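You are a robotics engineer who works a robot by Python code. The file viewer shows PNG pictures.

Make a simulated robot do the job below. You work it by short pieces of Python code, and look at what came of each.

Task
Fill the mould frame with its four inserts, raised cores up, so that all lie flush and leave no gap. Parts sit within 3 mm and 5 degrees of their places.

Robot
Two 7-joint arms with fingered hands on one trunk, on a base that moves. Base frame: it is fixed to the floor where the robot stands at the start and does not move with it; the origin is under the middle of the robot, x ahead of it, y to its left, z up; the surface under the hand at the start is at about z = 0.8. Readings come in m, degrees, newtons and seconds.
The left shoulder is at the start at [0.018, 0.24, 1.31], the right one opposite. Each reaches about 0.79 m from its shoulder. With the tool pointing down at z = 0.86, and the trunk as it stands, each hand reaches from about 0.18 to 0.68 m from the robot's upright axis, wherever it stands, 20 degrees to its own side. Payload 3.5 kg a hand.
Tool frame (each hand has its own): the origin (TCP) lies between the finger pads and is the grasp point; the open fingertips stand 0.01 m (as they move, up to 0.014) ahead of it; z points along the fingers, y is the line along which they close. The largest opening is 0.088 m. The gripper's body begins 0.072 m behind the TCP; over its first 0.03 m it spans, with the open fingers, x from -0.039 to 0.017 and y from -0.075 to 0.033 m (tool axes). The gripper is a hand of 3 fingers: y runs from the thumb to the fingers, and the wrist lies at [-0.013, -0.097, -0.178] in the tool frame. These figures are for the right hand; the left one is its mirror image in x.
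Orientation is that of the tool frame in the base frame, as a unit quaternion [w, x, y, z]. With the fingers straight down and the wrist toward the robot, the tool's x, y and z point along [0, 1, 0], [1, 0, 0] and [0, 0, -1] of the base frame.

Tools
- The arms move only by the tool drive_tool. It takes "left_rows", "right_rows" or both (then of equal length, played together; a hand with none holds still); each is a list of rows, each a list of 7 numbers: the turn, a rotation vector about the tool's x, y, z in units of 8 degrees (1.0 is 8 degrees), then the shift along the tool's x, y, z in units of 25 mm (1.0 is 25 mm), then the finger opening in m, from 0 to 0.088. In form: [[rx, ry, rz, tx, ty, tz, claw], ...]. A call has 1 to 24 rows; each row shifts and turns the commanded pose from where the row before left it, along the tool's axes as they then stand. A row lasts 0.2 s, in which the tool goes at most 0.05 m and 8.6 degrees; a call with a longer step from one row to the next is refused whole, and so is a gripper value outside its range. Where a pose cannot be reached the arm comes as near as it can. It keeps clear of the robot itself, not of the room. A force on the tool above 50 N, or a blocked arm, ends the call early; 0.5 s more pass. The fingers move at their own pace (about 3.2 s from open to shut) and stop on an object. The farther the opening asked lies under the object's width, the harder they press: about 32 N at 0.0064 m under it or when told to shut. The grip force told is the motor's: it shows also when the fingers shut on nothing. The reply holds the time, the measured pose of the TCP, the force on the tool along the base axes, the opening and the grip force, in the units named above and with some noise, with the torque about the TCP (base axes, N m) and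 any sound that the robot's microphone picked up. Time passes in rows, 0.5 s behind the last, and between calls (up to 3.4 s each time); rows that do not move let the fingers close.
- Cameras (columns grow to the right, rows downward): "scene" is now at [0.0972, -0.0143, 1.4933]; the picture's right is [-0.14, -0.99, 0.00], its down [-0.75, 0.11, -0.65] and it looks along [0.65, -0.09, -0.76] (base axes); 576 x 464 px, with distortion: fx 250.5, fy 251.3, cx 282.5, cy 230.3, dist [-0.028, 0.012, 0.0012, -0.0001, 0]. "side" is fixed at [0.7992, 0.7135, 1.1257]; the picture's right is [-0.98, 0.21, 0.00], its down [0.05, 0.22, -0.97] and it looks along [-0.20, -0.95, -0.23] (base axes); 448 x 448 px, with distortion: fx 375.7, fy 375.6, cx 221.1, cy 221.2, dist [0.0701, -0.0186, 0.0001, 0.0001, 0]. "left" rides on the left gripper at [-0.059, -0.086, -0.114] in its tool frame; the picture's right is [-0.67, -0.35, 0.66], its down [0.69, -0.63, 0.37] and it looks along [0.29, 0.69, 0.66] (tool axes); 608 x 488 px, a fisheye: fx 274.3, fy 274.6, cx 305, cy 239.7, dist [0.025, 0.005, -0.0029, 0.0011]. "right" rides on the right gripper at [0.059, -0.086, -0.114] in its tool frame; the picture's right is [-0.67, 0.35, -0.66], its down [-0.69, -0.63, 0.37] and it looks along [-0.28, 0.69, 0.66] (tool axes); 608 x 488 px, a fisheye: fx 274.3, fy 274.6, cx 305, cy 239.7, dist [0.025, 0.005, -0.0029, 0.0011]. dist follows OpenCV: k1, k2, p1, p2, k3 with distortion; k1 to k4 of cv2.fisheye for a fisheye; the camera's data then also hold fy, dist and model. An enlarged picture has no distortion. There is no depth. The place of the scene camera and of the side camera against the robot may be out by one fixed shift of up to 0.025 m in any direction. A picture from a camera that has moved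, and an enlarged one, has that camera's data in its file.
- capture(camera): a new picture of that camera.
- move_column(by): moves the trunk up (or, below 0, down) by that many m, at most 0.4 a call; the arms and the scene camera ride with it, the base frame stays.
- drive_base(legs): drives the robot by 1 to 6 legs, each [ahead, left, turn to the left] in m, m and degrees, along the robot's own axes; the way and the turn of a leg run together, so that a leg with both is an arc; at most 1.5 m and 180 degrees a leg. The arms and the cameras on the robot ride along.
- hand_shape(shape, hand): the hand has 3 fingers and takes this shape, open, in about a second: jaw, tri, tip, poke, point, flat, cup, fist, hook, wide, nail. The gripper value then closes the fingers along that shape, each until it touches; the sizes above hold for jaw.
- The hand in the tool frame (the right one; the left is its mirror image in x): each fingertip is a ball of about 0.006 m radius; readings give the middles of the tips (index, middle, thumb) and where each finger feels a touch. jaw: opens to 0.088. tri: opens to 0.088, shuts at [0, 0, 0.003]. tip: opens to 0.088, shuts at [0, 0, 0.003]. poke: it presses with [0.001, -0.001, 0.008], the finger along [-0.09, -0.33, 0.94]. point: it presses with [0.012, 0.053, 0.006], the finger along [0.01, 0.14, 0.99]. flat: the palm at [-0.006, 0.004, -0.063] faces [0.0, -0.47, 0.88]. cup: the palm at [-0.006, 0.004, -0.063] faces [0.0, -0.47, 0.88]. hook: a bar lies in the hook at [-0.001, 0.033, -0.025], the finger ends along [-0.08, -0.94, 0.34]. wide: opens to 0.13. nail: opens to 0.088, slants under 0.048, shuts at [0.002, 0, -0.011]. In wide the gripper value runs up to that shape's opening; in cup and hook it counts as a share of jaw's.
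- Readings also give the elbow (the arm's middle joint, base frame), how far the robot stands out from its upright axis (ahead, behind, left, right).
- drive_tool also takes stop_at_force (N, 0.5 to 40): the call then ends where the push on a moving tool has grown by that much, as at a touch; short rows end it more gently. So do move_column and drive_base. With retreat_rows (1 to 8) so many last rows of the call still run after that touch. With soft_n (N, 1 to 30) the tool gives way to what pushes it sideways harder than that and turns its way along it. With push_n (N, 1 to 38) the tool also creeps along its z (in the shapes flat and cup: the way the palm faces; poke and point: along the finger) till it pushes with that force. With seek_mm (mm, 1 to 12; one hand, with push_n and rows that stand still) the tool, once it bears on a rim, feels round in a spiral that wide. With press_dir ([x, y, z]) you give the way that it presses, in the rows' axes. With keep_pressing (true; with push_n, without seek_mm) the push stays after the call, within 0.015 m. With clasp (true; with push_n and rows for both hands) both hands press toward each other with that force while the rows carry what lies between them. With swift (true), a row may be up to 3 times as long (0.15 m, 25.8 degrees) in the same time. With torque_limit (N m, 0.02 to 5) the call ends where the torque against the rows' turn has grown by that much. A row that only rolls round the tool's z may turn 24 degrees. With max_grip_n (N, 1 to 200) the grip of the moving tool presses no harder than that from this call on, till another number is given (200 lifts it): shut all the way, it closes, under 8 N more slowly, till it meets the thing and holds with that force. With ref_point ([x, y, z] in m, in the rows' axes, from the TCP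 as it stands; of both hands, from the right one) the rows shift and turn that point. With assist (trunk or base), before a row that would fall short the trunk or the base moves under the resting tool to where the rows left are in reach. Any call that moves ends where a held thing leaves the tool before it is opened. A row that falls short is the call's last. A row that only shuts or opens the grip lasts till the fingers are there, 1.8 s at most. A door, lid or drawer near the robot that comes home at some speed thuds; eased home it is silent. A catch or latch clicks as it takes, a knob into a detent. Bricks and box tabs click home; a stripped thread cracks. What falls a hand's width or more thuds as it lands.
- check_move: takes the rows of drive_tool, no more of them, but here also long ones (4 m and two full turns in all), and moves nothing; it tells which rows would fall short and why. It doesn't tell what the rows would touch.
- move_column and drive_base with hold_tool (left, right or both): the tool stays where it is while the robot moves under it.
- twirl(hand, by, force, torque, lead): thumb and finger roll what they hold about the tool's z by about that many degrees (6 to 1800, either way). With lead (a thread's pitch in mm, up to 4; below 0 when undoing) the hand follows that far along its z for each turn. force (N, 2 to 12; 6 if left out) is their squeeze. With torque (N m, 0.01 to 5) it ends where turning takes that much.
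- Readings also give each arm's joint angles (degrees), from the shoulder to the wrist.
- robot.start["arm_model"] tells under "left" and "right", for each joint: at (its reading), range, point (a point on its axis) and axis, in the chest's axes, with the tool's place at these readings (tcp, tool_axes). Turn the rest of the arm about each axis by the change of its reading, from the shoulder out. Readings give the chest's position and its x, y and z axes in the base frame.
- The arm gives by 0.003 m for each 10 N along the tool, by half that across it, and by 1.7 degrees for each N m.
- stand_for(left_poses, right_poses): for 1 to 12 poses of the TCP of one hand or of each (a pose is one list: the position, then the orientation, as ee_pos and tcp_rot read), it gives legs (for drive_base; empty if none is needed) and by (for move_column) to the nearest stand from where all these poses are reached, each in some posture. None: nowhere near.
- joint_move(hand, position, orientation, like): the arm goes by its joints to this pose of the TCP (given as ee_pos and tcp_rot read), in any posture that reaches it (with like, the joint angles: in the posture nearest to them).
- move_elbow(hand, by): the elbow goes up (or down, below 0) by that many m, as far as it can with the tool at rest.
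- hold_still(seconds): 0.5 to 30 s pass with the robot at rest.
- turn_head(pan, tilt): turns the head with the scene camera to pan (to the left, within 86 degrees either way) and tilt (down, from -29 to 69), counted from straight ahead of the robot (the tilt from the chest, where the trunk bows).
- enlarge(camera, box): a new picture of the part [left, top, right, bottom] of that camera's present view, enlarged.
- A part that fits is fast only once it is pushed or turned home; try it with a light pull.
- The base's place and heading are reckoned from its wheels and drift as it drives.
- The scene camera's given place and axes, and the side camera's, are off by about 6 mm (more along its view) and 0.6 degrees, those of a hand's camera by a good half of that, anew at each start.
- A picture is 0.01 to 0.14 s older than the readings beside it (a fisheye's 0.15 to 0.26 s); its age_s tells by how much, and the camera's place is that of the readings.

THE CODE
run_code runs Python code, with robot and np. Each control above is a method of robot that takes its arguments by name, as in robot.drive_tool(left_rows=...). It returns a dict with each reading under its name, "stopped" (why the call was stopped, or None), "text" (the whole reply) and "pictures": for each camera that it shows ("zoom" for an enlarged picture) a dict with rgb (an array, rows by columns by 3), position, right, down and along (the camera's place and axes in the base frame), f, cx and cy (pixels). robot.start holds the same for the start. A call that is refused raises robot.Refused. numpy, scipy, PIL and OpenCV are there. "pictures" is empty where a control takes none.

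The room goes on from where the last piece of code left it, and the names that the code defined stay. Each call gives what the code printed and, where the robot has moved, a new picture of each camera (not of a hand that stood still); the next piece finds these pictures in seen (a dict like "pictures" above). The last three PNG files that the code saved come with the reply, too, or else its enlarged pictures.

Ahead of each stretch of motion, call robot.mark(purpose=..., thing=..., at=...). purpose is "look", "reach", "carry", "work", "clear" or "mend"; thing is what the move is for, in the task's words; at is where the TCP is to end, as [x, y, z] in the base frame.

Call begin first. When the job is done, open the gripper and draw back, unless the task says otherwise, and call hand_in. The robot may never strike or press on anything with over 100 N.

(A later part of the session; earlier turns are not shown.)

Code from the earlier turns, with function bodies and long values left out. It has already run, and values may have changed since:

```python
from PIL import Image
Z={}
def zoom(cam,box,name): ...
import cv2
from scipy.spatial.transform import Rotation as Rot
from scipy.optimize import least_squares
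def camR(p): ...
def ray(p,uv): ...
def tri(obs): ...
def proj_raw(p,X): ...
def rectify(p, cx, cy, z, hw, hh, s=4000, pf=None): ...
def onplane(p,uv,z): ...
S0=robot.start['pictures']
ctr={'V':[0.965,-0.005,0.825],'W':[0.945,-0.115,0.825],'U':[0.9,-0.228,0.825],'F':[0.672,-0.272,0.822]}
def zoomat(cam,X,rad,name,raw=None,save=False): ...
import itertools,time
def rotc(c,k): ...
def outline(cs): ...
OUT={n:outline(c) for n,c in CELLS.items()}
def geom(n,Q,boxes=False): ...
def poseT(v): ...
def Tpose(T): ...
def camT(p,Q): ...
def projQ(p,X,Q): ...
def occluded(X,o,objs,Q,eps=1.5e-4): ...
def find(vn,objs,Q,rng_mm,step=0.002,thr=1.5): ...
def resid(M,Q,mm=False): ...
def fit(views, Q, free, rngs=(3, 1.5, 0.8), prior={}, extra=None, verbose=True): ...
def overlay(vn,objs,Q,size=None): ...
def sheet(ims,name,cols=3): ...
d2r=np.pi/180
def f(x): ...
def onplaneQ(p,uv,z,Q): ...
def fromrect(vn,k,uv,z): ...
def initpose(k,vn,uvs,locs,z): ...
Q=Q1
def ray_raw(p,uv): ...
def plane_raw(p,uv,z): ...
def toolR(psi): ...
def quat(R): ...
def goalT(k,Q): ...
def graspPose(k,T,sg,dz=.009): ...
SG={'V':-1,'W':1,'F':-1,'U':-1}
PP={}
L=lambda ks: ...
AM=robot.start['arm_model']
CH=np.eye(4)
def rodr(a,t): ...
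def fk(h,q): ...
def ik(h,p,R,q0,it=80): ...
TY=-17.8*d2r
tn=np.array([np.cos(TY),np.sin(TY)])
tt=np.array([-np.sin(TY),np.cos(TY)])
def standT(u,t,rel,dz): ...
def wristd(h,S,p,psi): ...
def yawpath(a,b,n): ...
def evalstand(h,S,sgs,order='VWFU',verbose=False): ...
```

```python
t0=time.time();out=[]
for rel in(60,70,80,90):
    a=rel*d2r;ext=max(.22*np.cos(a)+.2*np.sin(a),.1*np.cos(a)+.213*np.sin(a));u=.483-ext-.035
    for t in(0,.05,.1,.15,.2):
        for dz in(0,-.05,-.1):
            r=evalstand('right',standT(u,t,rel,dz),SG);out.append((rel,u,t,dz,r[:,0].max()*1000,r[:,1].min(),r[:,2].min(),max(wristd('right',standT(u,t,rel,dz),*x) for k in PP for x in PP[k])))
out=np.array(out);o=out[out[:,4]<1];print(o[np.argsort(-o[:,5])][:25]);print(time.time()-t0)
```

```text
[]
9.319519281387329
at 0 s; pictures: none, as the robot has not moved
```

```python
def evalone(h,S,k,sg,wrap=0):
    C=np.linalg.inv(S@CH);rg=np.array(AM[h]['range']);hd=np.arctan2(S[1,0],S[0,0]);res=[];qs=[]
    for p,a in(graspPose(k,poseT(Q[k]),sg),graspPose(k,goalT(k,Q),sg)):
        a+=wrap*2*np.pi;q=np.array(AM[h]['at']);x,M,_,_=fk(h,q);cur=((S@CH)@np.r_[x,1])[:3],hd
        for s in(.33,.66,1):
            q,e,Ps=ik(h,(C@np.r_[cur[0]+(p-cur[0])*s,1])[:3],C[:3,:3]@toolR(cur[1]+(a-cur[1])*s),q,it=14 if s<1 else 30)
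        res.append(int(np.minimum(q-rg[:,0],rg[:,1]-q).min()) if e<1e-3 else -int(e*1000));qs.append(q.round())
    return res,qs
for rel in(60,75,90):
    a=rel*d2r;ext=max(.22*np.cos(a)+.2*np.sin(a),.1*np.cos(a)+.213*np.sin(a));u=.483-ext-.035
    for t in(0,.1,.2,.3):
        for dz in(0,-.1):
            print('R',rel,round(u,3),t,dz,[(k+str(sg),evalone('right',standT(u,t,rel,dz),k,sg)[0]) for k,sg in[('V',-1),('W',1),('F',-1),('U',-1),('U',1)]])
for rel in(60,75,90):
    a=rel*d2r;ext=max(.22*np.cos(a)+.2*np.sin(a),.1*np.cos(a)+.213*np.sin(a));u=.483-ext-.035
    for t in(.2,.3,.4,.5):
        for dz in(0,-.1):
            print('L',rel,round(u,3),t,dz,[(k+str(sg),evalone('left',standT(u,t,-rel,dz),k,sg)[0]) for k,sg in[('V',-1),('W',1),('F',-1),('U',-1),('U',1)]])
```

```text
R 60 0.165 0 0 [('V-1', [-103, 15]), ('W1', [-62, 17]), ('F-1', [15, 18]), ('U-1', [-10, -29]), ('U1', [-92, 46])]
R 60 0.165 0 -0.1 [('V-1', [-66, 11]), ('W1', [-16, 13]), ('F-1', [12, 13]), ('U-1', [48, -126]), ('U1', [-63, 30])]
R 60 0.165 0.1 0 [('V-1', [-54, 17]), ('W1', [-38, 20]), ('F-1', [20, 22]), ('U-1', [36, -80]), ('U1', [-87, 34])]
R 60 0.165 0.1 -0.1 [('V-1', [-13, 12]), ('W1', [19, 14]), ('F-1', [18, 16]), ('U-1', [53, -129]), ('U1', [-60, 17])]
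R 60 0.165 0.2 0 [('V-1', [-8, 21]), ('W1', [-32, 25]), ('F-1', [26, 27]), ('U-1', [43, -47]), ('U1', [-89, 27])]
R 60 0.165 0.2 -0.1 [('V-1', [47, 15]), ('W1', [27, 15]), ('F-1', [25, 9]), ('U-1', [57, -89]), ('U1', [-69, 10])]
R 60 0.165 0.3 0 [('V-1', [43, 24]), ('W1', [-40, 21]), ('F-1', [34, 18]), ('U-1', [39, -19]), ('U1', [-110, 19])]
R 60 0.165 0.3 -0.1 [('V-1', [48, 6]), ('W1', [-2, 2]), ('F-1', [34, -5]), ('U-1', [62, -54]), ('U1', [-90, 9])]
R 75 0.198 0 0 [('V-1', [-42, 15]), ('W1', [-2, 17]), ('F-1', [12, 17]), ('U-1', [49, -76]), ('U1', [-47, 33])]
R 75 0.198 0 -0.1 [('V-1', [-3, 10]), ('W1', [51, 11]), ('F-1', [11, 11]), ('U-1', [47, -117]), ('U1', [-21, 16])]
R 75 0.198 0.1 0 [('V-1', [29, 16]), ('W1', [29, 18]), ('F-1', [15, 20]), ('U-1', [49, -103]), ('U1', [-54, 24])]
R 75 0.198 0.1 -0.1 [('V-1', [46, 9]), ('W1', [58, 12]), ('F-1', [15, 13]), ('U-1', [48, -142]), ('U1', [-22, 5])]
R 75 0.198 0.2 0 [('V-1', [46, 19]), ('W1', [25, 23]), ('F-1', [20, 19]), ('U-1', [51, -69]), ('U1', [-67, 15])]
R 75 0.198 0.2 -0.1 [('V-1', [43, 10]), ('W1', [54, 5]), ('F-1', [20, 0]), ('U-1', [50, -117]), ('U1', [-35, 2])]
R 75 0.198 0.3 0 [('V-1', [46, 18]), ('W1', [-13, 16]), ('F-1', [25, 12]), ('U-1', [46, -33]), ('U1', [-90, 0])]
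R 75 0.198 0.3 -0.1 [('V-1', [44, -12]), ('W1', [45, -33]), ('F-1', [25, -48]), ('U-1', [45, -88]), ('U1', [-61, 1])]
R 90 0.235 0 0 [('V-1', [34, 13]), ('W1', [51, 14]), ('F-1', [6, 14]), ('U-1', [42, -75]), ('U1', [-23, 23])]
R 90 0.235 0 -0.1 [('V-1', [47, 7]), ('W1', [49, 8]), ('F-1', [9, 8]), ('U-1', [41, -74]), ('U1', [34, 5])]
R 90 0.235 0.1 0 [('V-1', [44, 13]), ('W1', [43, 15]), ('F-1', [7, 17]), ('U-1', [40, -149]), ('U1', [-31, 16])]
R 90 0.235 0.1 -0.1 [('V-1', [41, 6]), ('W1', [40, 9]), ('F-1', [8, 4]), ('U-1', [40, -159]), ('U1', [22, -13])]
R 90 0.235 0.2 0 [('V-1', [40, 16]), ('W1', [37, 18]), ('F-1', [10, 15]), ('U-1', [36, -105]), ('U1', [-51, -5])]
R 90 0.235 0.2 -0.1 [('V-1', [38, 2]), ('W1', [33, -12]), ('F-1', [9, -34]), ('U-1', [37, -153]), ('U1', [-17, -105])]
R 90 0.235 0.3 0 [('V-1', [37, 12]), ('W1', [14, 6]), ('F-1', [15, -1]), ('U-1', [28, -52]), ('U1', [-74, -148])]
R 90 0.235 0.3 -0.1 [('V-1', [37, -37]), ('W1', [28, -45]), ('F-1', [11, -33]), ('U-1', [28, -122]), ('U1', [-49, -323])]
L 60 0.165 0.2 0 [('V-1', [45, 3]), ('W1', [-45, 11]), ('F-1', [55, 16]), ('U-1', [-15, 22]), ('U1', [-169, -21])]
L 60 0.165 0.2 -0.1 [('V-1', [61, -30]), ('W1', [-3, -24]), ('F-1', [55, -28]), ('U-1', [47, 9]), ('U1', [-161, -57])]
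L 60 0.165 0.3 0 [('V-1', [48, 15]), ('W1', [-76, 18]), ('F-1', [30, 20]), ('U-1', [-47, 28]), ('U1', [-218, -49])]
L 60 0.165 0.3 -0.1 [('V-1', [63, -37]), ('W1', [-42, -11]), ('F-1', [50, 1]), ('U-1', [-2, 10]), ('U1', [-209, -92])]
L 60 0.165 0.4 0 [('V-1', [40, 21]), ('W1', [-118, 26]), ('F-1', [-63, 26]), ('U-1', [-88, 35]), ('U1', [-257, -81])]
L 60 0.165 0.4 -0.1 [('V-1', [62, 2]), ('W1', [-87, 8]), ('F-1', [-10, 13]), ('U-1', [-49, 18]), ('U1', [-257, -132])]
L 60 0.165 0.5 0 [('V-1', [-6, 24]), ('W1', [-164, 23]), ('F-1', [-129, 21]), ('U-1', [-137, 48]), ('U1', [-317, -8])]
L 60 0.165 0.5 -0.1 [('V-1', [50, 15]), ('W1', [-129, 16]), ('F-1', [-84, 15]), ('U-1', [-103, 32]), ('U1', [-311, -110])]
L 75 0.198 0.2 0 [('V-1', [35, -37]), ('W1', [32, -27]), ('F-1', [58, 2]), ('U-1', [53, 2]), ('U1', [-119, -36])]
L 75 0.198 0.2 -0.1 [('V-1', [38, -71]), ('W1', [50, -104]), ('F-1', [41, -41]), ('U-1', [62, -85]), ('U1', [-113, -90])]
L 75 0.198 0.3 0 [('V-1', [43, 4]), ('W1', [-21, 11]), ('F-1', [57, 15]), ('U-1', [35, 19]), ('U1', [-173, -71])]
L 75 0.198 0.3 -0.1 [('V-1', [45, -35]), ('W1', [41, -51]), ('F-1', [56, -39]), ('U-1', [61, 2]), ('U1', [-179, -119])]
L 75 0.198 0.4 0 [('V-1', [55, 16]), ('W1', [-62, 18]), ('F-1', [32, 22]), ('U-1', [-29, 24]), ('U1', [-224, -104])]
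L 75 0.198 0.4 -0.1 [('V-1', [55, -32]), ('W1', [-22, -5]), ('F-1', [53, 3]), ('U-1', [36, 6]), ('U1', [-224, -143])]
L 75 0.198 0.5 0 [('V-1', [57, 22]), ('W1', [-108, 21]), ('F-1', [-63, 19]), ('U-1', [-78, 34]), ('U1', [-272, -64])]
L 75 0.198 0.5 -0.1 [('V-1', [60, 5]), ('W1', [-71, 11]), ('F-1', [-15, 12]), ('U-1', [-36, 17]), ('U1', [-275, -107])]
L 90 0.235 0.2 0 [('V-1', [4, -77]), ('W1', [47, -39]), ('F-1', [37, -34]), ('U-1', [39, -134]), ('U1', [-97, -57])]
L 90 0.235 0.2 -0.1 [('V-1', [19, -148]), ('W1', [45, -117]), ('F-1', [27, -57]), ('U-1', [42, -296]), ('U1', [-73, -125])]
L 90 0.235 0.3 0 [('V-1', [14, -21]), ('W1', [41, -6]), ('F-1', [55, 4]), ('U-1', [54, 2]), ('U1', [-130, -107])]
L 90 0.235 0.3 -0.1 [('V-1', [27, -29]), ('W1', [47, -34]), ('F-1', [39, -38]), ('U-1', [55, -93]), ('U1', [-99, -156])]
L 90 0.235 0.4 0 [('V-1', [31, 7]), ('W1', [-9, 14]), ('F-1', [58, 17]), ('U-1', [45, 18]), ('U1', [-185, -148])]
L 90 0.235 0.4 -0.1 [('V-1', [36, -45]), ('W1', [41, -40]), ('F-1', [57, -19]), ('U-1', [63, -10]), ('U1', [-171, -157])]
L 90 0.235 0.5 0 [('V-1', [44, 18]), ('W1', [-58, 18]), ('F-1', [22, 16]), ('U-1', [-22, 24]), ('U1', [-238, -66])]
L 90 0.235 0.5 -0.1 [('V-1', [46, -4]), ('W1', [-21, 3]), ('F-1', [56, 8]), ('U-1', [41, 6]), ('U1', [-235, -70])]
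at 0 s; pictures: none, as the robot has not moved
```

```python
def q2R(q):return Rot.from_quat([q[1],q[2],q[3],q[0]]).as_matrix()
def mkT(p,R):
    T=np.eye(4);T[:3,:3]=R;T[:3,3]=p;return T
def tcpT(r,h='right'):return mkT(r[h+'_ee_pos'],q2R(r[h+'_tcp_rot']))
def rows_of(T0,Ts):
    rows=[]
    for T in Ts:
        D=np.linalg.inv(T0)@T;rows.append([*(Rot.from_matrix(D[:3,:3]).as_rotvec()/d2r/8),*(D[:3,3]/.025)]);T0=T
    return rows
def virt(h,S,sgs,order):
    Si=np.linalg.inv(S);Ts=[];lab=[]
    for k in order:
        for nm,(p,a) in zip(('pick','place'),(graspPose(k,poseT(Q[k]),sgs[k]),graspPose(k,goalT(k,Q),sgs[k]))):
            for dz in(.05,0,.05):Ts.append(Si@mkT(p+[0,0,dz],toolR(a)));lab.append(k+nm)
    rows=[[float(v) for v in r]+[.04] for r in rows_of(tcpT(robot.start,h),Ts)]
    try:return robot.check_move(**{h+'_rows':rows})['text']
    except robot.Refused as e:return 'refused '+str(e)
SR=dict(V=-1,W=1,F=-1,U=1)
for h,rel,u,t,dz in[('right',90,.235,0,-.1),('right',90,.235,0,-.06),('right',90,.235,0.03,0),('right',75,.198,.1,-.04),('left',-75,.198,.3,0),('left',-75,.198,.3,-.05)]:
    t0=time.time();print(h,rel,u,t,dz)
    for o in('VW','FU'):print('  ',o,virt(h,standT(u,t,rel,dz),SR if h=='right' else SG,o))
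    print(time.time()-t0)
```

```text
right 90 0.235 0 -0.1
   VW every row is in reach
right fingertips at the last pose, as now bent (base frame): [[0.33, -0.371, 0.988], [0.316, -0.372, 0.987], [0.325, -0.272, 0.989]]
   FU right hand would fall short: row 1, 2, 3, 4, 10, 12 (row 1: the arm would meet the robot's body; short by 0.411 m and 125.0 degrees; another posture of the arm reaches the last pose; with assist the robot looks for a place from which the rows are in reach)
right fingertips at the last pose, as now bent (base frame): [[0.293, -0.317, 0.988], [0.294, -0.331, 0.987], [0.194, -0.322, 0.989]]
1.3200852870941162
right 90 0.235 0 -0.06
   VW every row is in reach
right fingertips at the last pose, as now bent (base frame): [[0.33, -0.371, 0.948], [0.316, -0.372, 0.947], [0.325, -0.272, 0.949]]
   FU right hand would fall short: row 1, 2, 3, 4 (row 1: the arm would meet the robot's body; short by 0.394 m and 119.0 degrees; another posture of the arm reaches the last pose; with assist the robot looks for a place from which the rows are in reach)
right fingertips at the last pose, as now bent (base frame): [[0.293, -0.317, 0.948], [0.294, -0.331, 0.947], [0.194, -0.322, 0.949]]
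1.435861587524414
right 90 0.235 0.03 0
   VW every row is in reach
right fingertips at the last pose, as now bent (base frame): [[0.3, -0.371, 0.888], [0.286, -0.372, 0.887], [0.295, -0.272, 0.889]]
   FU right hand would fall short: row 1, 7, 8, 9 (row 1: the arm would meet the robot's body; short by 0.394 m and 112.0 degrees; another posture of the arm reaches the last pose; with assist the robot looks for a place from which the rows are in reach)
right fingertips at the last pose, as now bent (base frame): [[0.263, -0.317, 0.888], [0.264, -0.331, 0.887], [0.164, -0.322, 0.889]]
0.9630498886108398
right 75 0.198 0.1 -0.04
   VW every row is in reach
right fingertips at the last pose, as now bent (base frame): [[0.328, -0.334, 0.928], [0.314, -0.339, 0.927], [0.298, -0.24, 0.929]]
   FU right hand would fall short: row 1, 7, 8, 9 (row 1: joint 4 at its end (1 is at the shoulder); short by 0.335 m and 92.0 degrees; another posture of the arm reaches the last pose; with assist the robot looks for a place from which the rows are in reach)
right fingertips at the last pose, as now bent (base frame): [[0.278, -0.292, 0.928], [0.283, -0.305, 0.927], [0.184, -0.322, 0.929]]
1.3520689010620117
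left -75 0.198 0.3 0
   VW left hand would fall short: row 8 (row 8: the arm is stretched; short by 0.039 m and 0.0 degrees; another posture of the arm reaches the last pose; with assist the robot looks for a place from which the rows are in reach)
left fingertips at the last pose, as now bent (base frame): [[0.085, 0.4, 0.886], [0.071, 0.405, 0.885], [0.054, 0.306, 0.887]]
   FU every row is in reach
left fingertips at the last pose, as now bent (base frame): [[0.192, 0.316, 0.886], [0.196, 0.329, 0.885], [0.097, 0.346, 0.887]]
0.9721236228942871
left -75 0.198 0.3 -0.05
   VW left hand would fall short: row 4, 5, 6, 7, 10, 12 (row 4: joint 4 at its end (1 is at the shoulder); short by 0.104 m and 11.0 degrees; the last pose is in reach with the trunk moved by 0.05 m; with assist the robot looks for a place from which the rows are in reach)
left fingertips at the last pose, as now bent (base frame): [[0.084, 0.4, 0.936], [0.071, 0.405, 0.935], [0.054, 0.306, 0.937]]
   FU left hand would fall short: row 4, 6, 7 (row 4: joint 4 at its end (1 is at the shoulder); short by 0.081 m and 18.0 degrees; another posture of the arm reaches the last pose; with assist the robot looks for a place from which the rows are in reach)
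left fingertips at the last pose, as now bent (base frame): [[0.191, 0.316, 0.936], [0.196, 0.329, 0.935], [0.097, 0.346, 0.937]]
1.1143252849578857
at 0 s; pictures: scene, side
```

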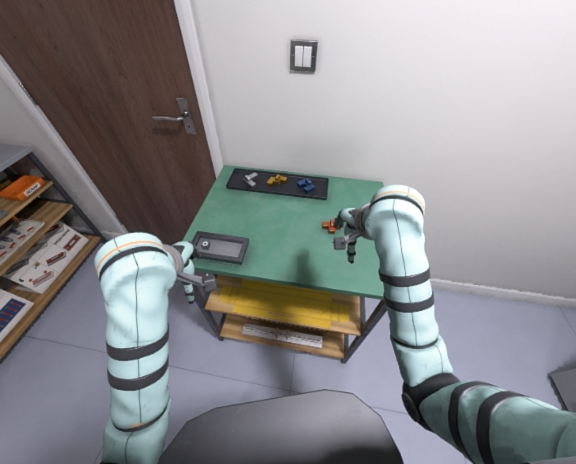

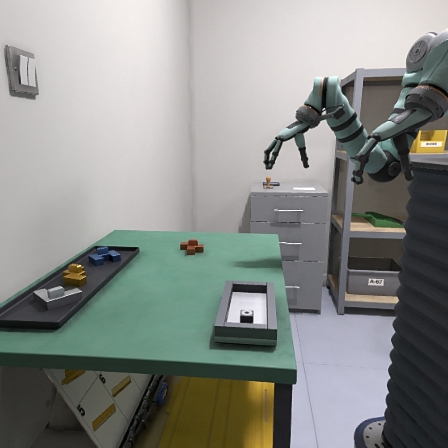

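```python
import re
for rel,u in[(80,.21),(85,.225),(90,.235),(90,.245)]:
  for t in(-.06,-.03,0,.04,.08):
    s=[]
    for dz in(-.04,-.07,-.1):
        x=virt('right',standT(u,t,rel,dz),SR,'VWFU');m=re.search(r'fall short: row ([\d, ]+) \(row \d+: ([^;]+); short by ([\d.]+)',x)
        s.append(f'{dz}: '+('OK' if 'every row' in x else (f'{m.group(1)} {m.group(2)[:22]} {m.group(3)}' if m else x[:90])))
    print(rel,u,t,s)
```

```text
80 0.21 -0.06 ['-0.04: refused row 22 goes too far', '-0.07: refused row 22 goes too far', '-0.1: refused row 22 goes too far']
80 0.21 -0.03 ['-0.04: refused row 22 goes too far', '-0.07: refused row 22 goes too far', '-0.1: refused row 22 goes too far']
80 0.21 0 ['-0.04: refused row 22 goes too far', '-0.07: refused row 22 goes too far', '-0.1: refused row 22 goes too far']
80 0.21 0.04 ['-0.04: refused row 22 goes too far', '-0.07: refused row 22 goes too far', '-0.1: refused row 22 goes too far']
80 0.21 0.08 ['-0.04: refused row 22 goes too far', '-0.07: refused row 22 goes too far', '-0.1: refused row 22 goes too far']
85 0.225 -0.06 ['-0.04: refused row 22 goes too far', '-0.07: refused row 22 goes too far', '-0.1: refused row 22 goes too far']
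85 0.225 -0.03 ['-0.04: refused row 22 goes too far', '-0.07: refused row 22 goes too far', '-0.1: refused row 22 goes too far']
85 0.225 0 ['-0.04: refused row 22 goes too far', '-0.07: refused row 22 goes too far', '-0.1: refused row 22 goes too far']
85 0.225 0.04 ['-0.04: refused row 22 goes too far', '-0.07: refused row 22 goes too far', '-0.1: refused row 22 goes too far']
85 0.225 0.08 ['-0.04: refused row 22 goes too far', '-0.07: refused row 22 goes too far', '-0.1: refused row 22 goes too far']
90 0.235 -0.06 ['-0.04: refused row 22 goes too far', '-0.07: refused row 22 goes too far', '-0.1: refused row 22 goes too far']
90 0.235 -0.03 ['-0.04: refused row 22 goes too far', '-0.07: refused row 22 goes too far', '-0.1: refused row 22 goes too far']
90 0.235 0 ['-0.04: refused row 22 goes too far', '-0.07: refused row 22 goes too far', '-0.1: refused row 22 goes too far']
90 0.235 0.04 ['-0.04: refused row 22 goes too far', '-0.07: refused row 22 goes too far', '-0.1: refused row 22 goes too far']
90 0.235 0.08 ['-0.04: refused row 22 goes too far', '-0.07: refused row 22 goes too far', '-0.1: refused row 22 goes too far']
90 0.245 -0.06 ['-0.04: refused row 22 goes too far', '-0.07: refused row 22 goes too far', '-0.1: refused row 22 goes too far']
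90 0.245 -0.03 ['-0.04: refused row 22 goes too far', '-0.07: refused row 22 goes too far', '-0.1: refused row 22 goes too far']
90 0.245 0 ['-0.04: refused row 22 goes too far', '-0.07: refused row 22 goes too far', '-0.1: refused row 22 goes too far']
90 0.245 0.04 ['-0.04: refused row 22 goes too far', '-0.07: refused row 22 goes too far', '-0.1: refused row 22 goes too far']
90 0.245 0.08 ['-0.04: refused row 22 goes too far', '-0.07: refused row 22 goes too far', '-0.1: refused row 22 goes too far']
at 0 s; pictures: scene, side
```

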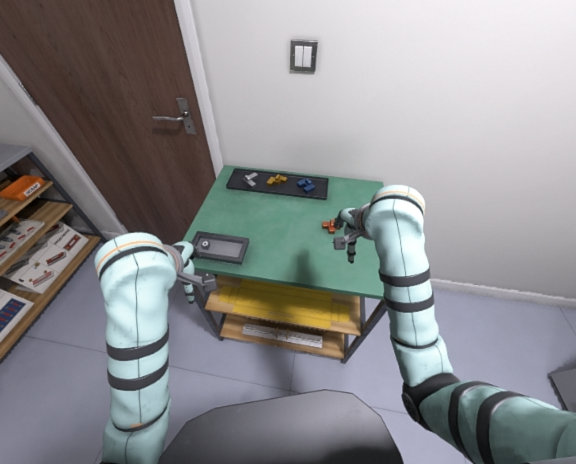

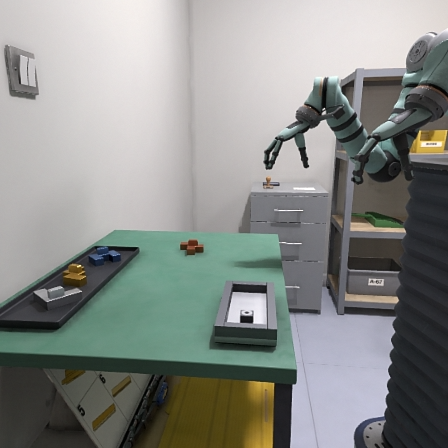

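```python
def brief(x):
    m=re.search(r'fall short: row ([\d, ]+) \(row \d+: ([^;]+); short by ([\d.]+)',x)
    return 'OK' if 'every row' in x else (f'[{m.group(1)}] {m.group(2)[:16]} {m.group(3)}' if m else x[:90])
t0=time.time()
for rel,u in[(82,.215),(90,.235)]:
  for t in(-.05,0,.05):
    for dz in(-.04,-.07,-.1):
        print(rel,u,t,dz,[brief(virt('right',standT(u,t,rel,dz),SR,o)) for o in('VWF','U')])
print(time.time()-t0)
```

```text
82 0.215 -0.05 -0.04 ['[1, 2, 3] the arm is stret 0.006', '[1, 2, 3] the arm is stret 0.009']
82 0.215 -0.05 -0.07 ['[2, 16, 17, 18] the arm is stret 0.036', '[2, 4, 5, 6] the arm is stret 0.04']
82 0.215 -0.05 -0.1 ['[13, 14, 15, 16] the arm would me 0.282', '[2] the arm is stret 0.011']
82 0.215 0 -0.04 ['OK', '[1, 2, 3] the arm is stret 0.006']
82 0.215 0 -0.07 ['[13, 16, 17, 18] the arm would me 0.197', '[2] the arm is stret 0.031']
82 0.215 0 -0.1 ['[13, 14, 15, 16] the arm would me 0.297', 'OK']
82 0.215 0.05 -0.04 ['OK', '[1, 2, 3] the arm is stret 0.008']
82 0.215 0.05 -0.07 ['OK', '[2] the arm is stret 0.038']
82 0.215 0.05 -0.1 ['[13, 14, 15, 16] the arm would me 0.293', '[2, 4, 6] the arm is stret 0.007']
90 0.235 -0.05 -0.04 ['[13, 14, 15, 16] the arm would me 0.188', '[2] the arm is stret 0.015']
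90 0.235 -0.05 -0.07 ['[13, 14, 15, 16] the arm would me 0.272', 'OK']
90 0.235 -0.05 -0.1 ['[13, 14, 15, 16] the arm would me 0.324', 'OK']
90 0.235 0 -0.04 ['[13, 16] the arm would me 0.092', '[2] the arm is stret 0.015']
90 0.235 0 -0.07 ['[13, 14, 15, 16] the arm would me 0.276', 'OK']
90 0.235 0 -0.1 ['[13, 14, 15, 16] the arm would me 0.351', '[4, 6] joint 4 at its e 0.04']
90 0.235 0.05 -0.04 ['OK', '[2] the arm is stret 0.021']
90 0.235 0.05 -0.07 ['[13, 16, 17, 18] the arm would me 0.226', '[4, 6] joint 4 at its e 0.034']
90 0.235 0.05 -0.1 ['[13, 14, 15, 16] the arm would me 0.355', '[4, 6] joint 4 at its e 0.067']
33.990166425704956
at 0 s; pictures: scene, side
```

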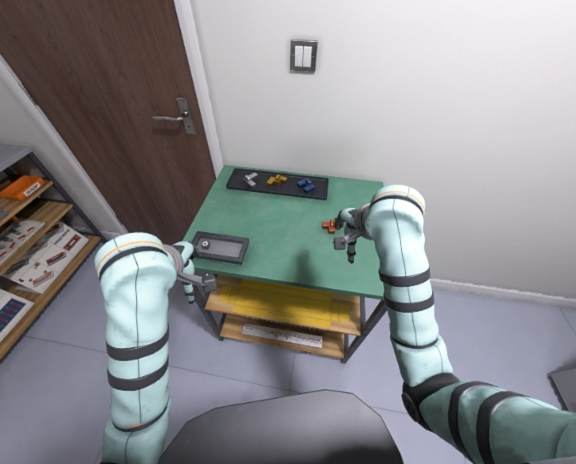

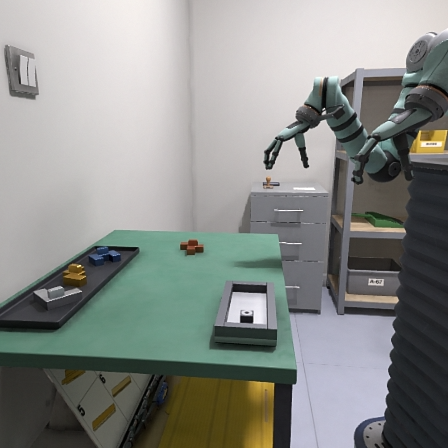

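```python
for rel,u in[(87,.23),(90,.24),(94,.23)]:
  for t in(-.02,0,.02,.04):
    print(rel,u,t,[brief(virt('right',standT(u,t,rel,dz),SR,'VWF')) for dz in(0,-.02)],[brief(virt('right',standT(u,t,rel,dz),SR,'U')) for dz in(-.05,-.07)])
```

```text
87 0.23 -0.02 ['[2] the arm is stret 0.007', 'OK'] ['[2] the arm is stret 0.014', 'OK']
87 0.23 0 ['OK', 'OK'] ['[2] the arm is stret 0.014', 'OK']
87 0.23 0.02 ['OK', 'OK'] ['[2] the arm is stret 0.015', 'OK']
87 0.23 0.04 ['OK', 'OK'] ['[2] the arm is stret 0.019', '[4, 6] joint 4 at its e 0.012']
90 0.24 -0.02 ['OK', 'OK'] ['OK', 'OK']
90 0.24 0 ['OK', 'OK'] ['OK', 'OK']
90 0.24 0.02 ['OK', 'OK'] ['OK', '[4, 6] joint 4 at its e 0.016']
90 0.24 0.04 ['OK', 'OK'] ['OK', '[4, 6] joint 4 at its e 0.034']
94 0.23 -0.02 ['OK', 'OK'] ['[2] the arm is stret 0.018', 'OK']
94 0.23 0 ['OK', 'OK'] ['[2] the arm is stret 0.02', 'OK']
94 0.23 0.02 ['OK', 'OK'] ['[2] the arm is stret 0.024', '[4, 6] joint 4 at its e 0.019']
94 0.23 0.04 ['OK', 'OK'] ['[2] the arm is stret 0.03', '[2, 4, 6] the arm is stret 0.009']
at 0 s; pictures: scene, side
```

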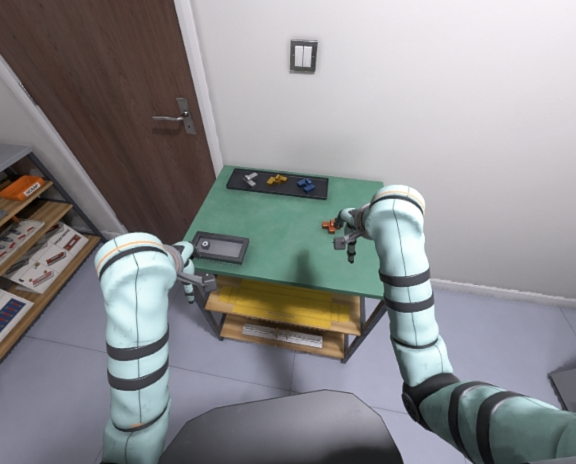

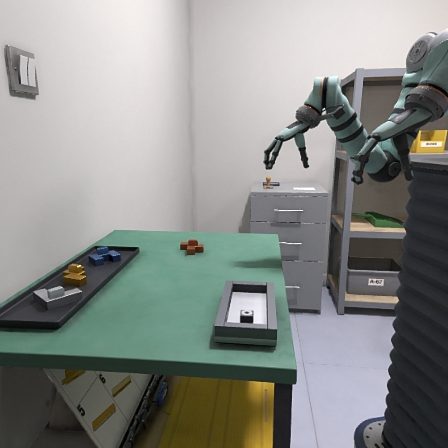

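```python
fl=lambda v:[float(x) for x in v]
robot.mark(purpose='reach',thing='silver V insert',at=fl(PP['V'][0][0]))
r=robot.drive_base(legs=[[0,0,72.1],[0,-0.242,0]]);print(r['text'])
robot.mark(purpose='look',thing='mould frame and inserts',at=fl(r['right_ee_pos']))
r=robot.turn_head(pan=-62,tilt=50);print(r['text']);last=r
```

```text
clock: 5.5
left_ee_pos: [0.2272, 0.3295, 1.0434]
left_tcp_rot: [-0.001, 0.157, 0.988, -0.001]
left_force: [-0.8, 0.0, -0.6]
left_torque: [-0.04, 0.01, 0.02]
left_opening: 0.0877
left_finger_force: 0.1
left_shape: jaw
left_fingertips: [[-0.0053, 0.0489, 0.0018], [0.0087, 0.05, 0.003], [0.0003, -0.0504, 0.0009]]
left_joint angles: [10.3, -6.1, -15.2, 130.7, 34.0, -132.2, 58.1]
left_elbow: [0.0682, 0.0716, 1.019]
right_ee_pos: [0.5529, 0.2747, 1.0373]
right_tcp_rot: [-0.001, 0.156, 0.988, -0.001]
right_force: [-0.7, 0.6, -0.4]
right_torque: [-0.01, -0.04, 0.03]
right_opening: 0.0879
right_finger_force: 0.1
right_shape: jaw
right_fingertips: [[0.0053, 0.0489, 0.002], [-0.0088, 0.0499, 0.0031], [-0.0004, -0.0505, 0.0013]]
right_joint angles: [15.7, 3.2, -3.2, 123.8, 44.0, -126.2, 52.7]
right_elbow: [0.5067, -0.0363, 1.0268]
trunk travel left (down, up): [-0.383, 0.072]
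robot x, y, heading: [0.2298, -0.0749, 72.0]
stands out: [0.495, 0.262, 0.3, 0.304]
chest position: [0.2249, -0.0983, 1.3098]
chest axes: [[0.309, 0.9509, -0.0162], [-0.951, 0.3091, 0.0014], [0.0064, 0.015, 0.9999]]
head pan, tilt: [-8.1, 48.4]
clock: 7.1
left_ee_pos: [0.2248, 0.3306, 1.0426]
left_tcp_rot: [0.0, 0.157, 0.988, -0.001]
left_force: [0.0, 0.4, 0.3]
left_torque: [0.04, 0.0, -0.04]
left_opening: 0.0877
left_finger_force: 0.1
left_shape: jaw
left_fingertips: [[-0.0053, 0.0489, 0.0018], [0.0087, 0.05, 0.003], [0.0003, -0.0504, 0.0009]]
left_joint angles: [10.3, -6.1, -15.1, 130.7, 34.0, -132.2, 58.1]
left_elbow: [0.0682, 0.0716, 1.019]
right_ee_pos: [0.55, 0.2732, 1.0377]
right_tcp_rot: [0.0, 0.156, 0.988, -0.001]
right_force: [-1.3, 0.0, -0.4]
right_torque: [-0.03, 0.03, -0.02]
right_opening: 0.0879
right_finger_force: 0.0
right_shape: jaw
right_fingertips: [[0.0053, 0.0489, 0.002], [-0.0088, 0.0499, 0.0031], [-0.0004, -0.0505, 0.0013]]
right_joint angles: [15.7, 3.2, -3.2, 123.8, 44.0, -126.2, 52.7]
right_elbow: [0.5067, -0.0363, 1.0268]
trunk travel left (down, up): [-0.383, 0.072]
robot x, y, heading: [0.2296, -0.0749, 72.0]
stands out: [0.495, 0.262, 0.301, 0.303]
chest position: [0.2237, -0.0969, 1.3078]
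chest axes: [[0.309, 0.9509, -0.0162], [-0.9511, 0.309, 0.0003], [0.0053, 0.0153, 0.9999]]
head pan, tilt: [-61.9, 49.9]
at 7 s; pictures: scene, right, left, side
```

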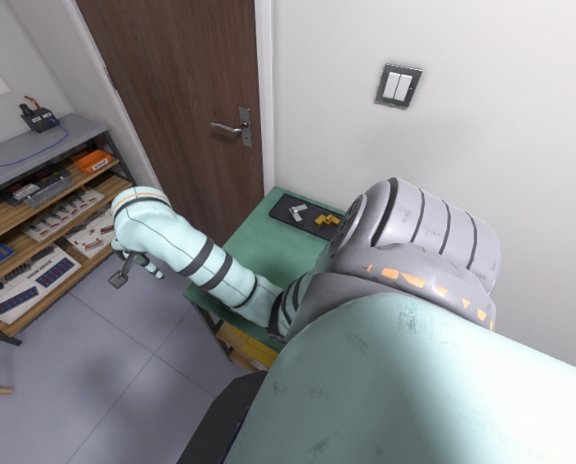

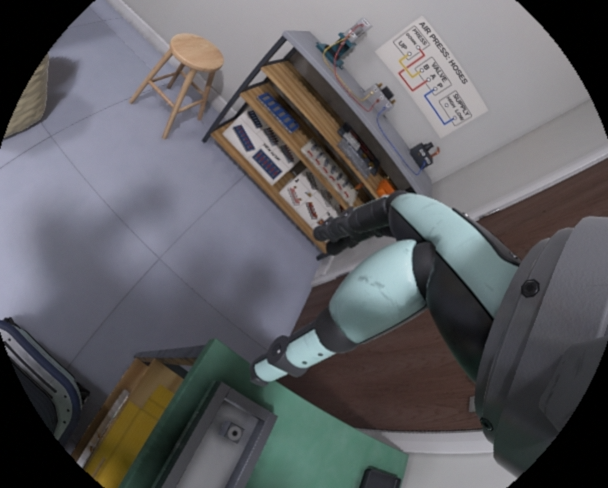

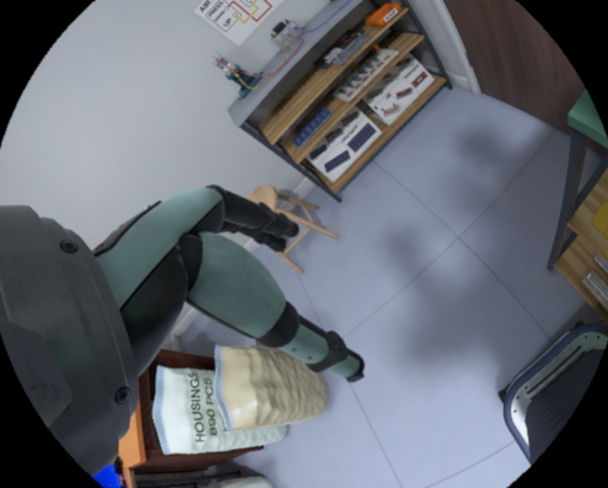

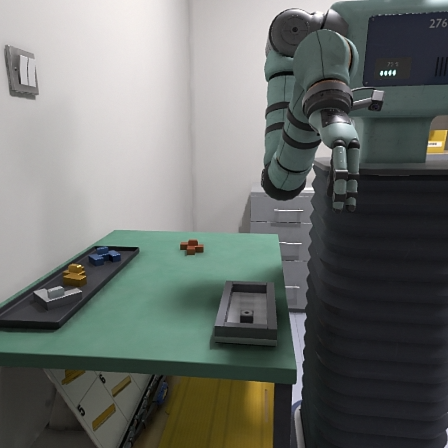

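```python
print({k:v for k,v in seen['side'].items() if k!='rgb'})
for p in Z.values():p['ep0']=True
def camT(p,Q):
    R=camR(p);k=Q['cam_'+p['cam']]
    if p.get('shot') in Q: k=k+Q[p['shot']]
    R2,t=R@Rot.from_rotvec(k[3:]).as_matrix(),p['position']+R@k[:3]
    if p.get('ep0') or p['cam']=='side':
        D=poseT(Q['D']);R2,t=D[:3,:3]@R2,D[:3,:3]@t+D[:3,3]
    return R2,t
Q['D']=np.zeros(6)
zoomat('right',Q['frame'][:3]+[.01,.03,-.01],[.075,.085,.015],'right1_frame')
zoomat('scene',ctr['V'],[.06,.06,.02],'scene1_V');zoomat('scene',ctr['W'],[.06,.06,.02],'scene1_W')
zoomat('side',[0.624,0.124,0.82],[0.085,0.115,0.018],'side1_frame')
v1={'right1_frame':[('frame','frame')],'scene1_V':[('V','V')],'scene1_W':[('W','W')],'side1_frame':[('frame','frame')]}
sheet([overlay(k,v,Q) for k,v in v1.items()],'a.png',2)
print([robot.capture(camera='right')['pictures']['right']['position'] for _ in range(4)],Z['right1_frame']['position'],seen['right']['position'])
```

```text
{'position': array([0.7991, 0.7135, 1.1257]), 'right': array([-0.9785,  0.206 ,  0.    ]), 'down': array([ 0.0468,  0.2224, -0.9738]), 'along': array([-0.2006, -0.9529, -0.2273]), 'f': 375.7, 'cx': 221.1, 'cy': 221.2, 'fy': 375.6, 'dist': array([ 0.0701, -0.0186,  0.0001,  0.0001,  0.    ]), 'model': 'radial', 'age_s': 0.051}
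[array([0.468 , 0.2116, 1.1512]), array([0.468 , 0.2116, 1.1512]), array([0.468 , 0.2116, 1.1512]), array([0.468 , 0.2116, 1.1512])] [0.468  0.2116 1.1512] [0.468  0.2116 1.1512]
at 7 s; pictures: a.png
```

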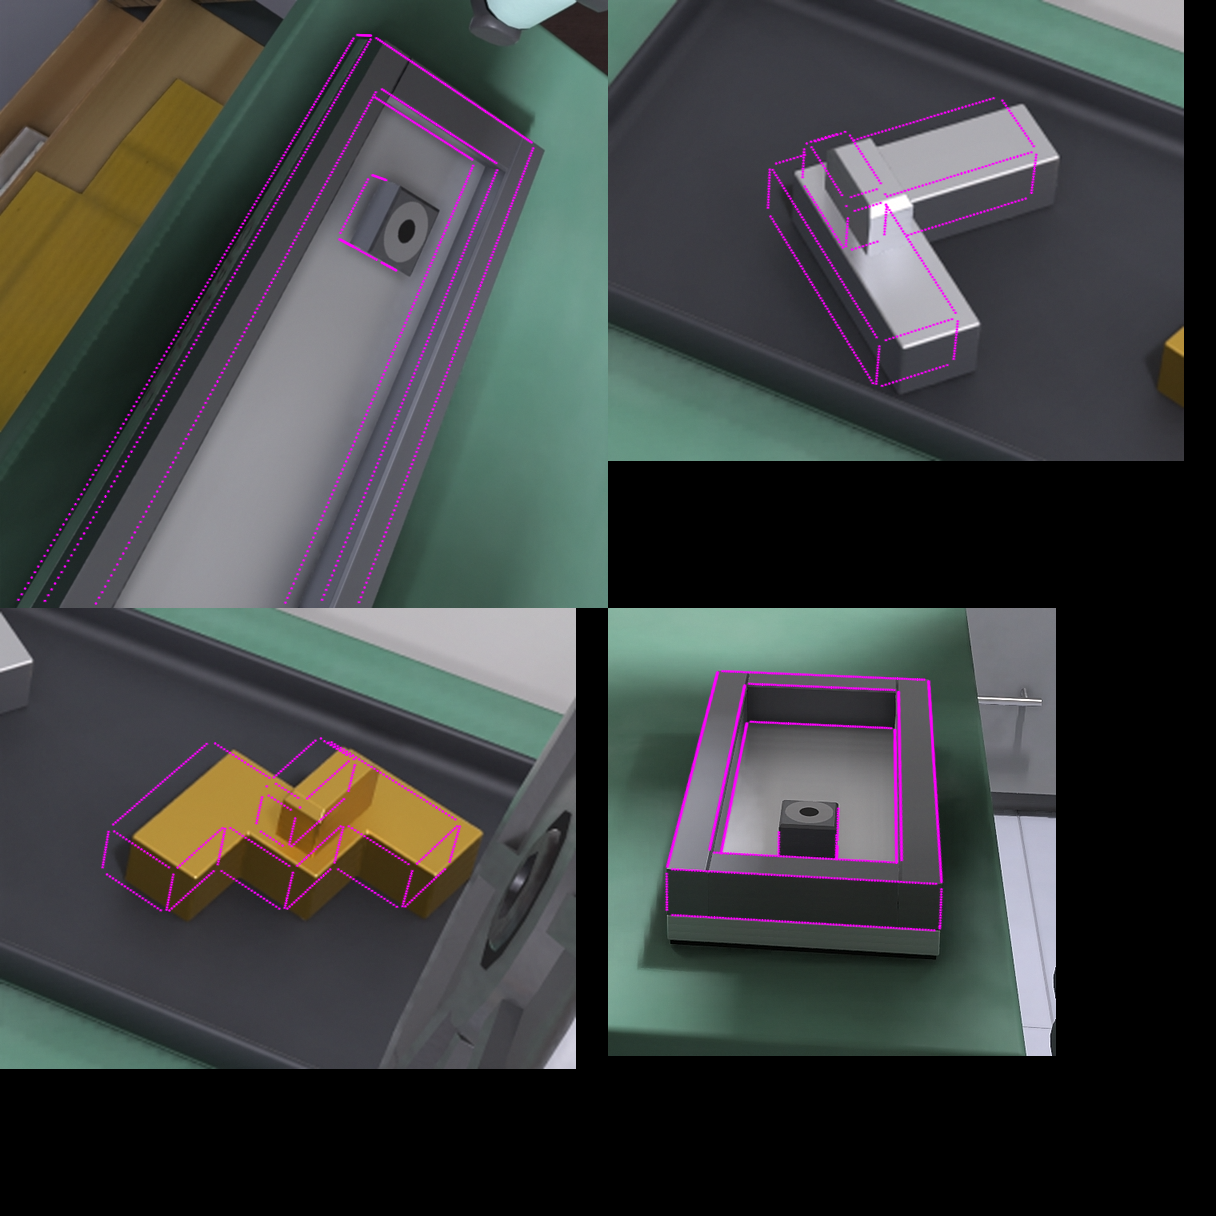

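```python
def camT(p,Q):
    R=camR(p);k=Q['cam_'+p['cam']]
    R2,t=R@Rot.from_rotvec(k[3:]).as_matrix(),p['position']+R@k[:3]
    if p.get('shot') in Q:
        s=Q[p['shot']];t=t+s[:3];R2=Rot.from_rotvec(s[3:]).as_matrix()@R2
    if not(p.get('ep0') or p['cam']=='side'):
        D=poseT(Q['D']);R2,t=D[:3,:3]@R2,D[:3,:3]@t+D[:3,3]
    return R2,t
Tf=poseT(Q['frame']);E=geom('frame',Q);hx,hy=np.abs(E[0,0,:2])
Xs=np.array([[0,.044,0],[hx,hy,0],[-hx,hy,0]])@Tf[:3,:3].T+Tf[:3,3]
def f(x):
    Q['D']=np.array([x[0],x[1],0,x[2],0,0]);return np.r_[(projQ(Z['right1_frame'],Xs,Q)-[(406,231),(544,151),(382,43)]).ravel()/1.5,x[2]/.01]
s=least_squares(f,np.zeros(3),x_scale=.01);print(s.x,f(s.x))
Q,M=fit({'right1_frame':[('frame','frame')]},Q,{'D':[.01,.01,0,.02,0,0]},rngs=(2,1,.7));print(Q['D'])
A=np.zeros((3,3));b=np.zeros(3)
for c,uv in(('scene',(303.5,56)),('right',(467,48)),('side',(27,71))):
    o,d=ray_raw(S0[c],uv);Mx=np.eye(3)-np.outer(d,d);A+=Mx;b+=Mx@o
x=np.linalg.solve(A,b);print('switch',x,x[:2]@tn,x[:2]@tt)
print('skirting',[plane_raw(S0['scene'],uv,0)[:2]@tn for uv in[(460,290),(560,306)]])
Image.fromarray(overlay('right1_frame',[('frame','frame')],Q)).save('a.png')
zoom('side',[255,0,400,215],'d_arm')
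```

```text
[-0.0059  0.0024 -0.0008] [-0.3855  0.9118 -0.4361 -0.7392  0.8455 -0.3199 -0.0847]
right1_frame:frame n547 0.19
[-0.0046 -0.0039  0.      0.0078  0.      0.    ]
switch [ 1.0236 -0.2127  1.2485] 1.0396278368688565 0.11040627676078414
skirting [np.float64(1.0540372537025275), np.float64(1.0450442123788608)]
d_arm {'position': array([0.7991, 0.7135, 1.1257]), 'right': array([-0.9785,  0.206 ,  0.    ]), 'down': array([ 0.0468,  0.2224, -0.9738]), 'along': array([-0.2006, -0.9529, -0.2273]), 'f': 799.6, 'cx': 1.0, 'cy': 460.9, 'age_s': 0.051, 'rgb': (448, 448, 3)}
at 7 s; pictures: a.png, d_arm.png
```

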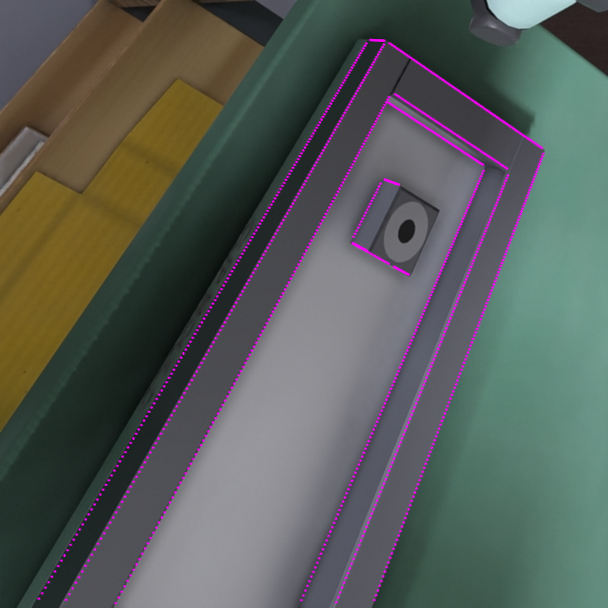

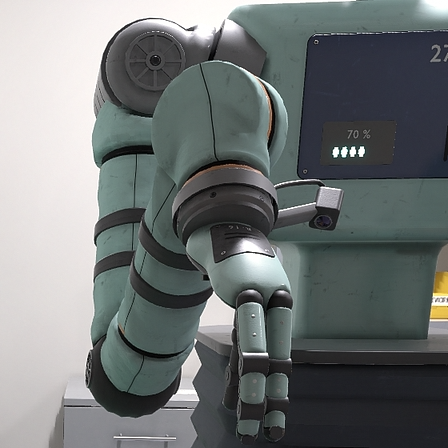

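```python
from scipy.special import comb
def toRep(T):return np.linalg.inv(poseT(Q['D']))@T
def toWorld(T):return poseT(Q['D'])@T
def psi_of(T):return np.arctan2(T[1,1],T[0,1])
def path(T0,T1,ctrl=(),vmax=.045,wmax=8.0,turn=(0,1),nmin=2,ramp=.22):
    Pc=np.array([T0[:3,3],*ctrl,T1[:3,3]]);m=len(Pc)-1;s=np.linspace(0,1,801)
    X=sum(comb(m,i)*((1-s)**(m-i)*s**i)[:,None]*Pc[i] for i in range(m+1))
    l=np.r_[0,np.cumsum(np.linalg.norm(np.diff(X,axis=0),axis=1))];ln=l/l[-1] if l[-1]>1e-7 else s
    rv=Rot.from_matrix(T1[:3,:3]@T0[:3,:3].T).as_rotvec();a=np.clip((ln-turn[0])/(turn[1]-turn[0]),0,1)
    cost=np.r_[0,np.cumsum(np.maximum(np.diff(l)/vmax,np.diff(a)*np.linalg.norm(rv)/d2r/wmax)+1e-12)]
    n=max(nmin,int(np.ceil(cost[-1]/(1-ramp))))
    if n>24:n=24;ramp=1-cost[-1]/24;assert ramp>.04,cost[-1]
    tq=np.linspace(0,1,2001);v=np.clip(np.minimum(tq,1-tq)/ramp,0,1);c=np.cumsum(v);c=(c-c[0])/(c[-1]-c[0])
    cs=np.interp(np.arange(1,n+1)/n,tq,c)*cost[-1]
    return [mkT([np.interp(ci,cost,X[:,j]) for j in range(3)],Rot.from_rotvec(rv*np.interp(ci,cost,a)).as_matrix()@T0[:3,:3]) for ci in cs]
CMD=tcpT(last)
def mkrows(Ts,op):
    return [fl(r)+[float(o)] for r,o in zip(rows_of(CMD,Ts),np.broadcast_to(op,len(Ts)))]
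def status(r):
    T=tcpT(r);print('t',r['clock'],'stopped',r['stopped'],'pos',T[:3,3],'psi',round(psi_of(T)/d2r,2),'err mm',(T[:3,3]-CMD[:3,3])*1000,'deg',Rot.from_matrix(T[:3,:3]@CMD[:3,:3].T).as_rotvec()/d2r)
    print('  F',r['right_force'],'M',r['right_torque'],'open',r['right_opening'],'grip',r['right_finger_force'],'tips',r['right_fingertips'],'q',r['right_joint angles'],'elbow',r['right_elbow'],'chest',r['chest position'])
    ex={k:v for k,v in r.items() if k not in robot.start and not k.startswith('left')}
    if ex:print('  ',ex)
def run(Ts,op,check=True,**kw):
    global CMD,last
    rows=mkrows(Ts,op)
    if check:
        c=robot.check_move(right_rows=rows)['text']
        assert 'every row' in c,c
    last=robot.drive_tool(right_rows=rows,**kw);CMD=Ts[-1].copy();status(last);return last
def up(T,dz):
    T=T.copy();T[2,3]+=dz;return T
def graspT(k,sg,dz=.013):
    p,a=graspPose(k,poseT(Q[k]),sg,dz);R=toolR(a);return toRep(mkT(p+R[:,0]*.001,R))
G=graspT('V',-1);H=up(G,.04)
robot.mark(purpose='reach',thing='silver V insert',at=fl(G[:3,3]))
Ts=path(CMD,H,[H[:3,3]+[-.03,.02,.12]]);print(len(Ts))
run(Ts,np.maximum(.032,.088-.005*np.arange(1,len(Ts)+1)));
```

```text
21
t 12.3 stopped None pos [0.9713 0.008  0.8739] psi -56.87 err mm [ 0.399  -0.9487  0.3484] deg [0.0774 0.1425 0.1439]
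  F [-1.2, 0.0, 0.4] M [0.01, -0.01, -0.03] open 0.0297 grip 0.1 tips [[0.0051, 0.0219, 0.0039], [-0.0097, 0.022, 0.0036], [-0.0006, -0.0224, 0.0026]] q [21.2, 31.7, 37.2, 53.2, 9.0, -107.0, 123.4] elbow [0.6618, -0.0636, 1.0865] chest [0.2246, -0.0976, 1.3092]
   {"right joints allow a turn about the tool's z of": [20.0, -150.0]}
at 12 s; pictures: scene, right, side
```

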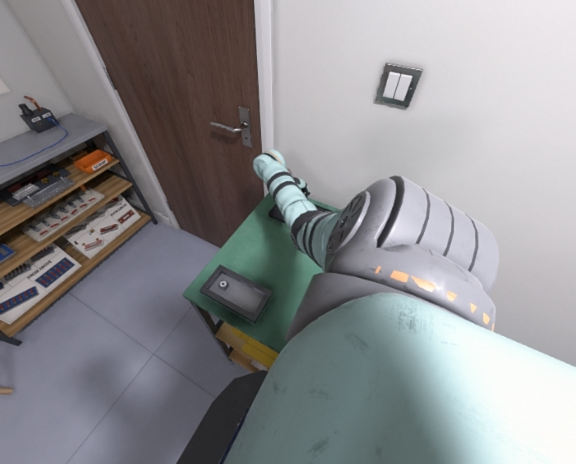

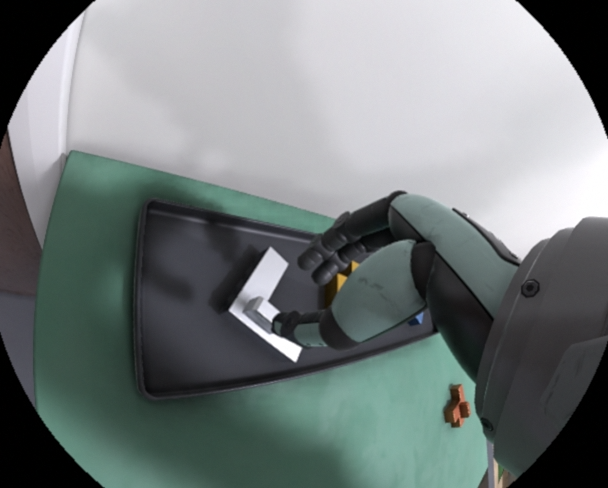

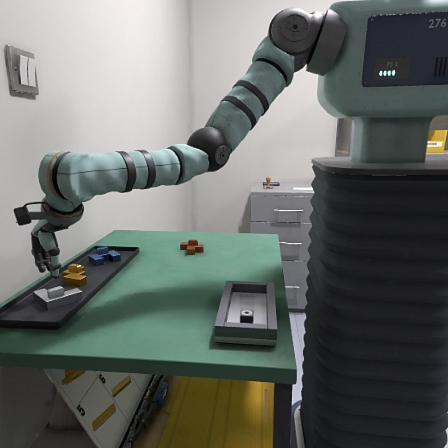

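```python
def rep(X):return (np.linalg.inv(poseT(Q['D']))@np.r_[X,1])[:3]
def cen(k,key=None):
    T=poseT(Q[key or k]);v=OUT[k][0];c=(v.min(0)+v.max(0))/2*.022;return T[:3,:3]@np.r_[c,0]+T[:3,3]
zoomat('right',rep(cen('V')),[.052,.052,.015],'right2_V');zoomat('right',rep(cen('F')),[.06,.06,.02],'right2_F')
zoomat('scene',[0.624,0.124,0.82],[0.095,0.125,0.018],'scene2_frame')
zoomat('side',cen('V')+[0,0,.03],[.06,.06,.055],'side2_V')
v2={'right2_V':[('V','V')],'right2_F':[('F','F')],'scene2_frame':[('frame','frame')],'side2_V':[('V','V')]}
def tipsW(r):
    T=toWorld(tcpT(r));return np.array(r['right_fingertips'])@T[:3,:3].T+T[:3,3]
def ov2(vn,objs,r=None):
    im=overlay(vn,objs,Q);X=tipsW(r or last);p=Z[vn];R,o=camT(p,Q)
    for x in X:
        d=(x-o)/np.linalg.norm(x-o);a=np.cross(d,[0,0,1]);a/=np.linalg.norm(a);b=np.cross(d,a)
        for q in projQ(p,np.array([x+.006*(a*np.cos(t)+b*np.sin(t)) for t in np.linspace(0,6.28,40)]),Q):
            if np.abs(q).max()<3000:cv2.circle(im,(int(q[0]*16),int(q[1]*16)),10,(255,255,0),-1,cv2.LINE_AA,4)
    return im
sheet([ov2(k,v) for k,v in v2.items()],'a.png',2)
def camtool(vn,r):
    T=tcpT(r);return np.linalg.inv(T)@mkT(Z[vn]['position'],camR(Z[vn]))
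print(camtool('right2_V',last),camtool('right0_V',robot.start))
```

```text
[[-0.6711 -0.6846 -0.2846  0.0596]
 [ 0.3478 -0.6297  0.6946 -0.0863]
 [-0.6547  0.3672  0.6607 -0.1155]
 [ 0.      0.      0.      1.    ]] [[-0.6696 -0.6863 -0.2838  0.0602]
 [ 0.3508 -0.6291  0.6936 -0.0855]
 [-0.6546  0.3649  0.662  -0.1129]
 [ 0.      0.      0.      1.    ]]
at 12 s; pictures: a.png
```

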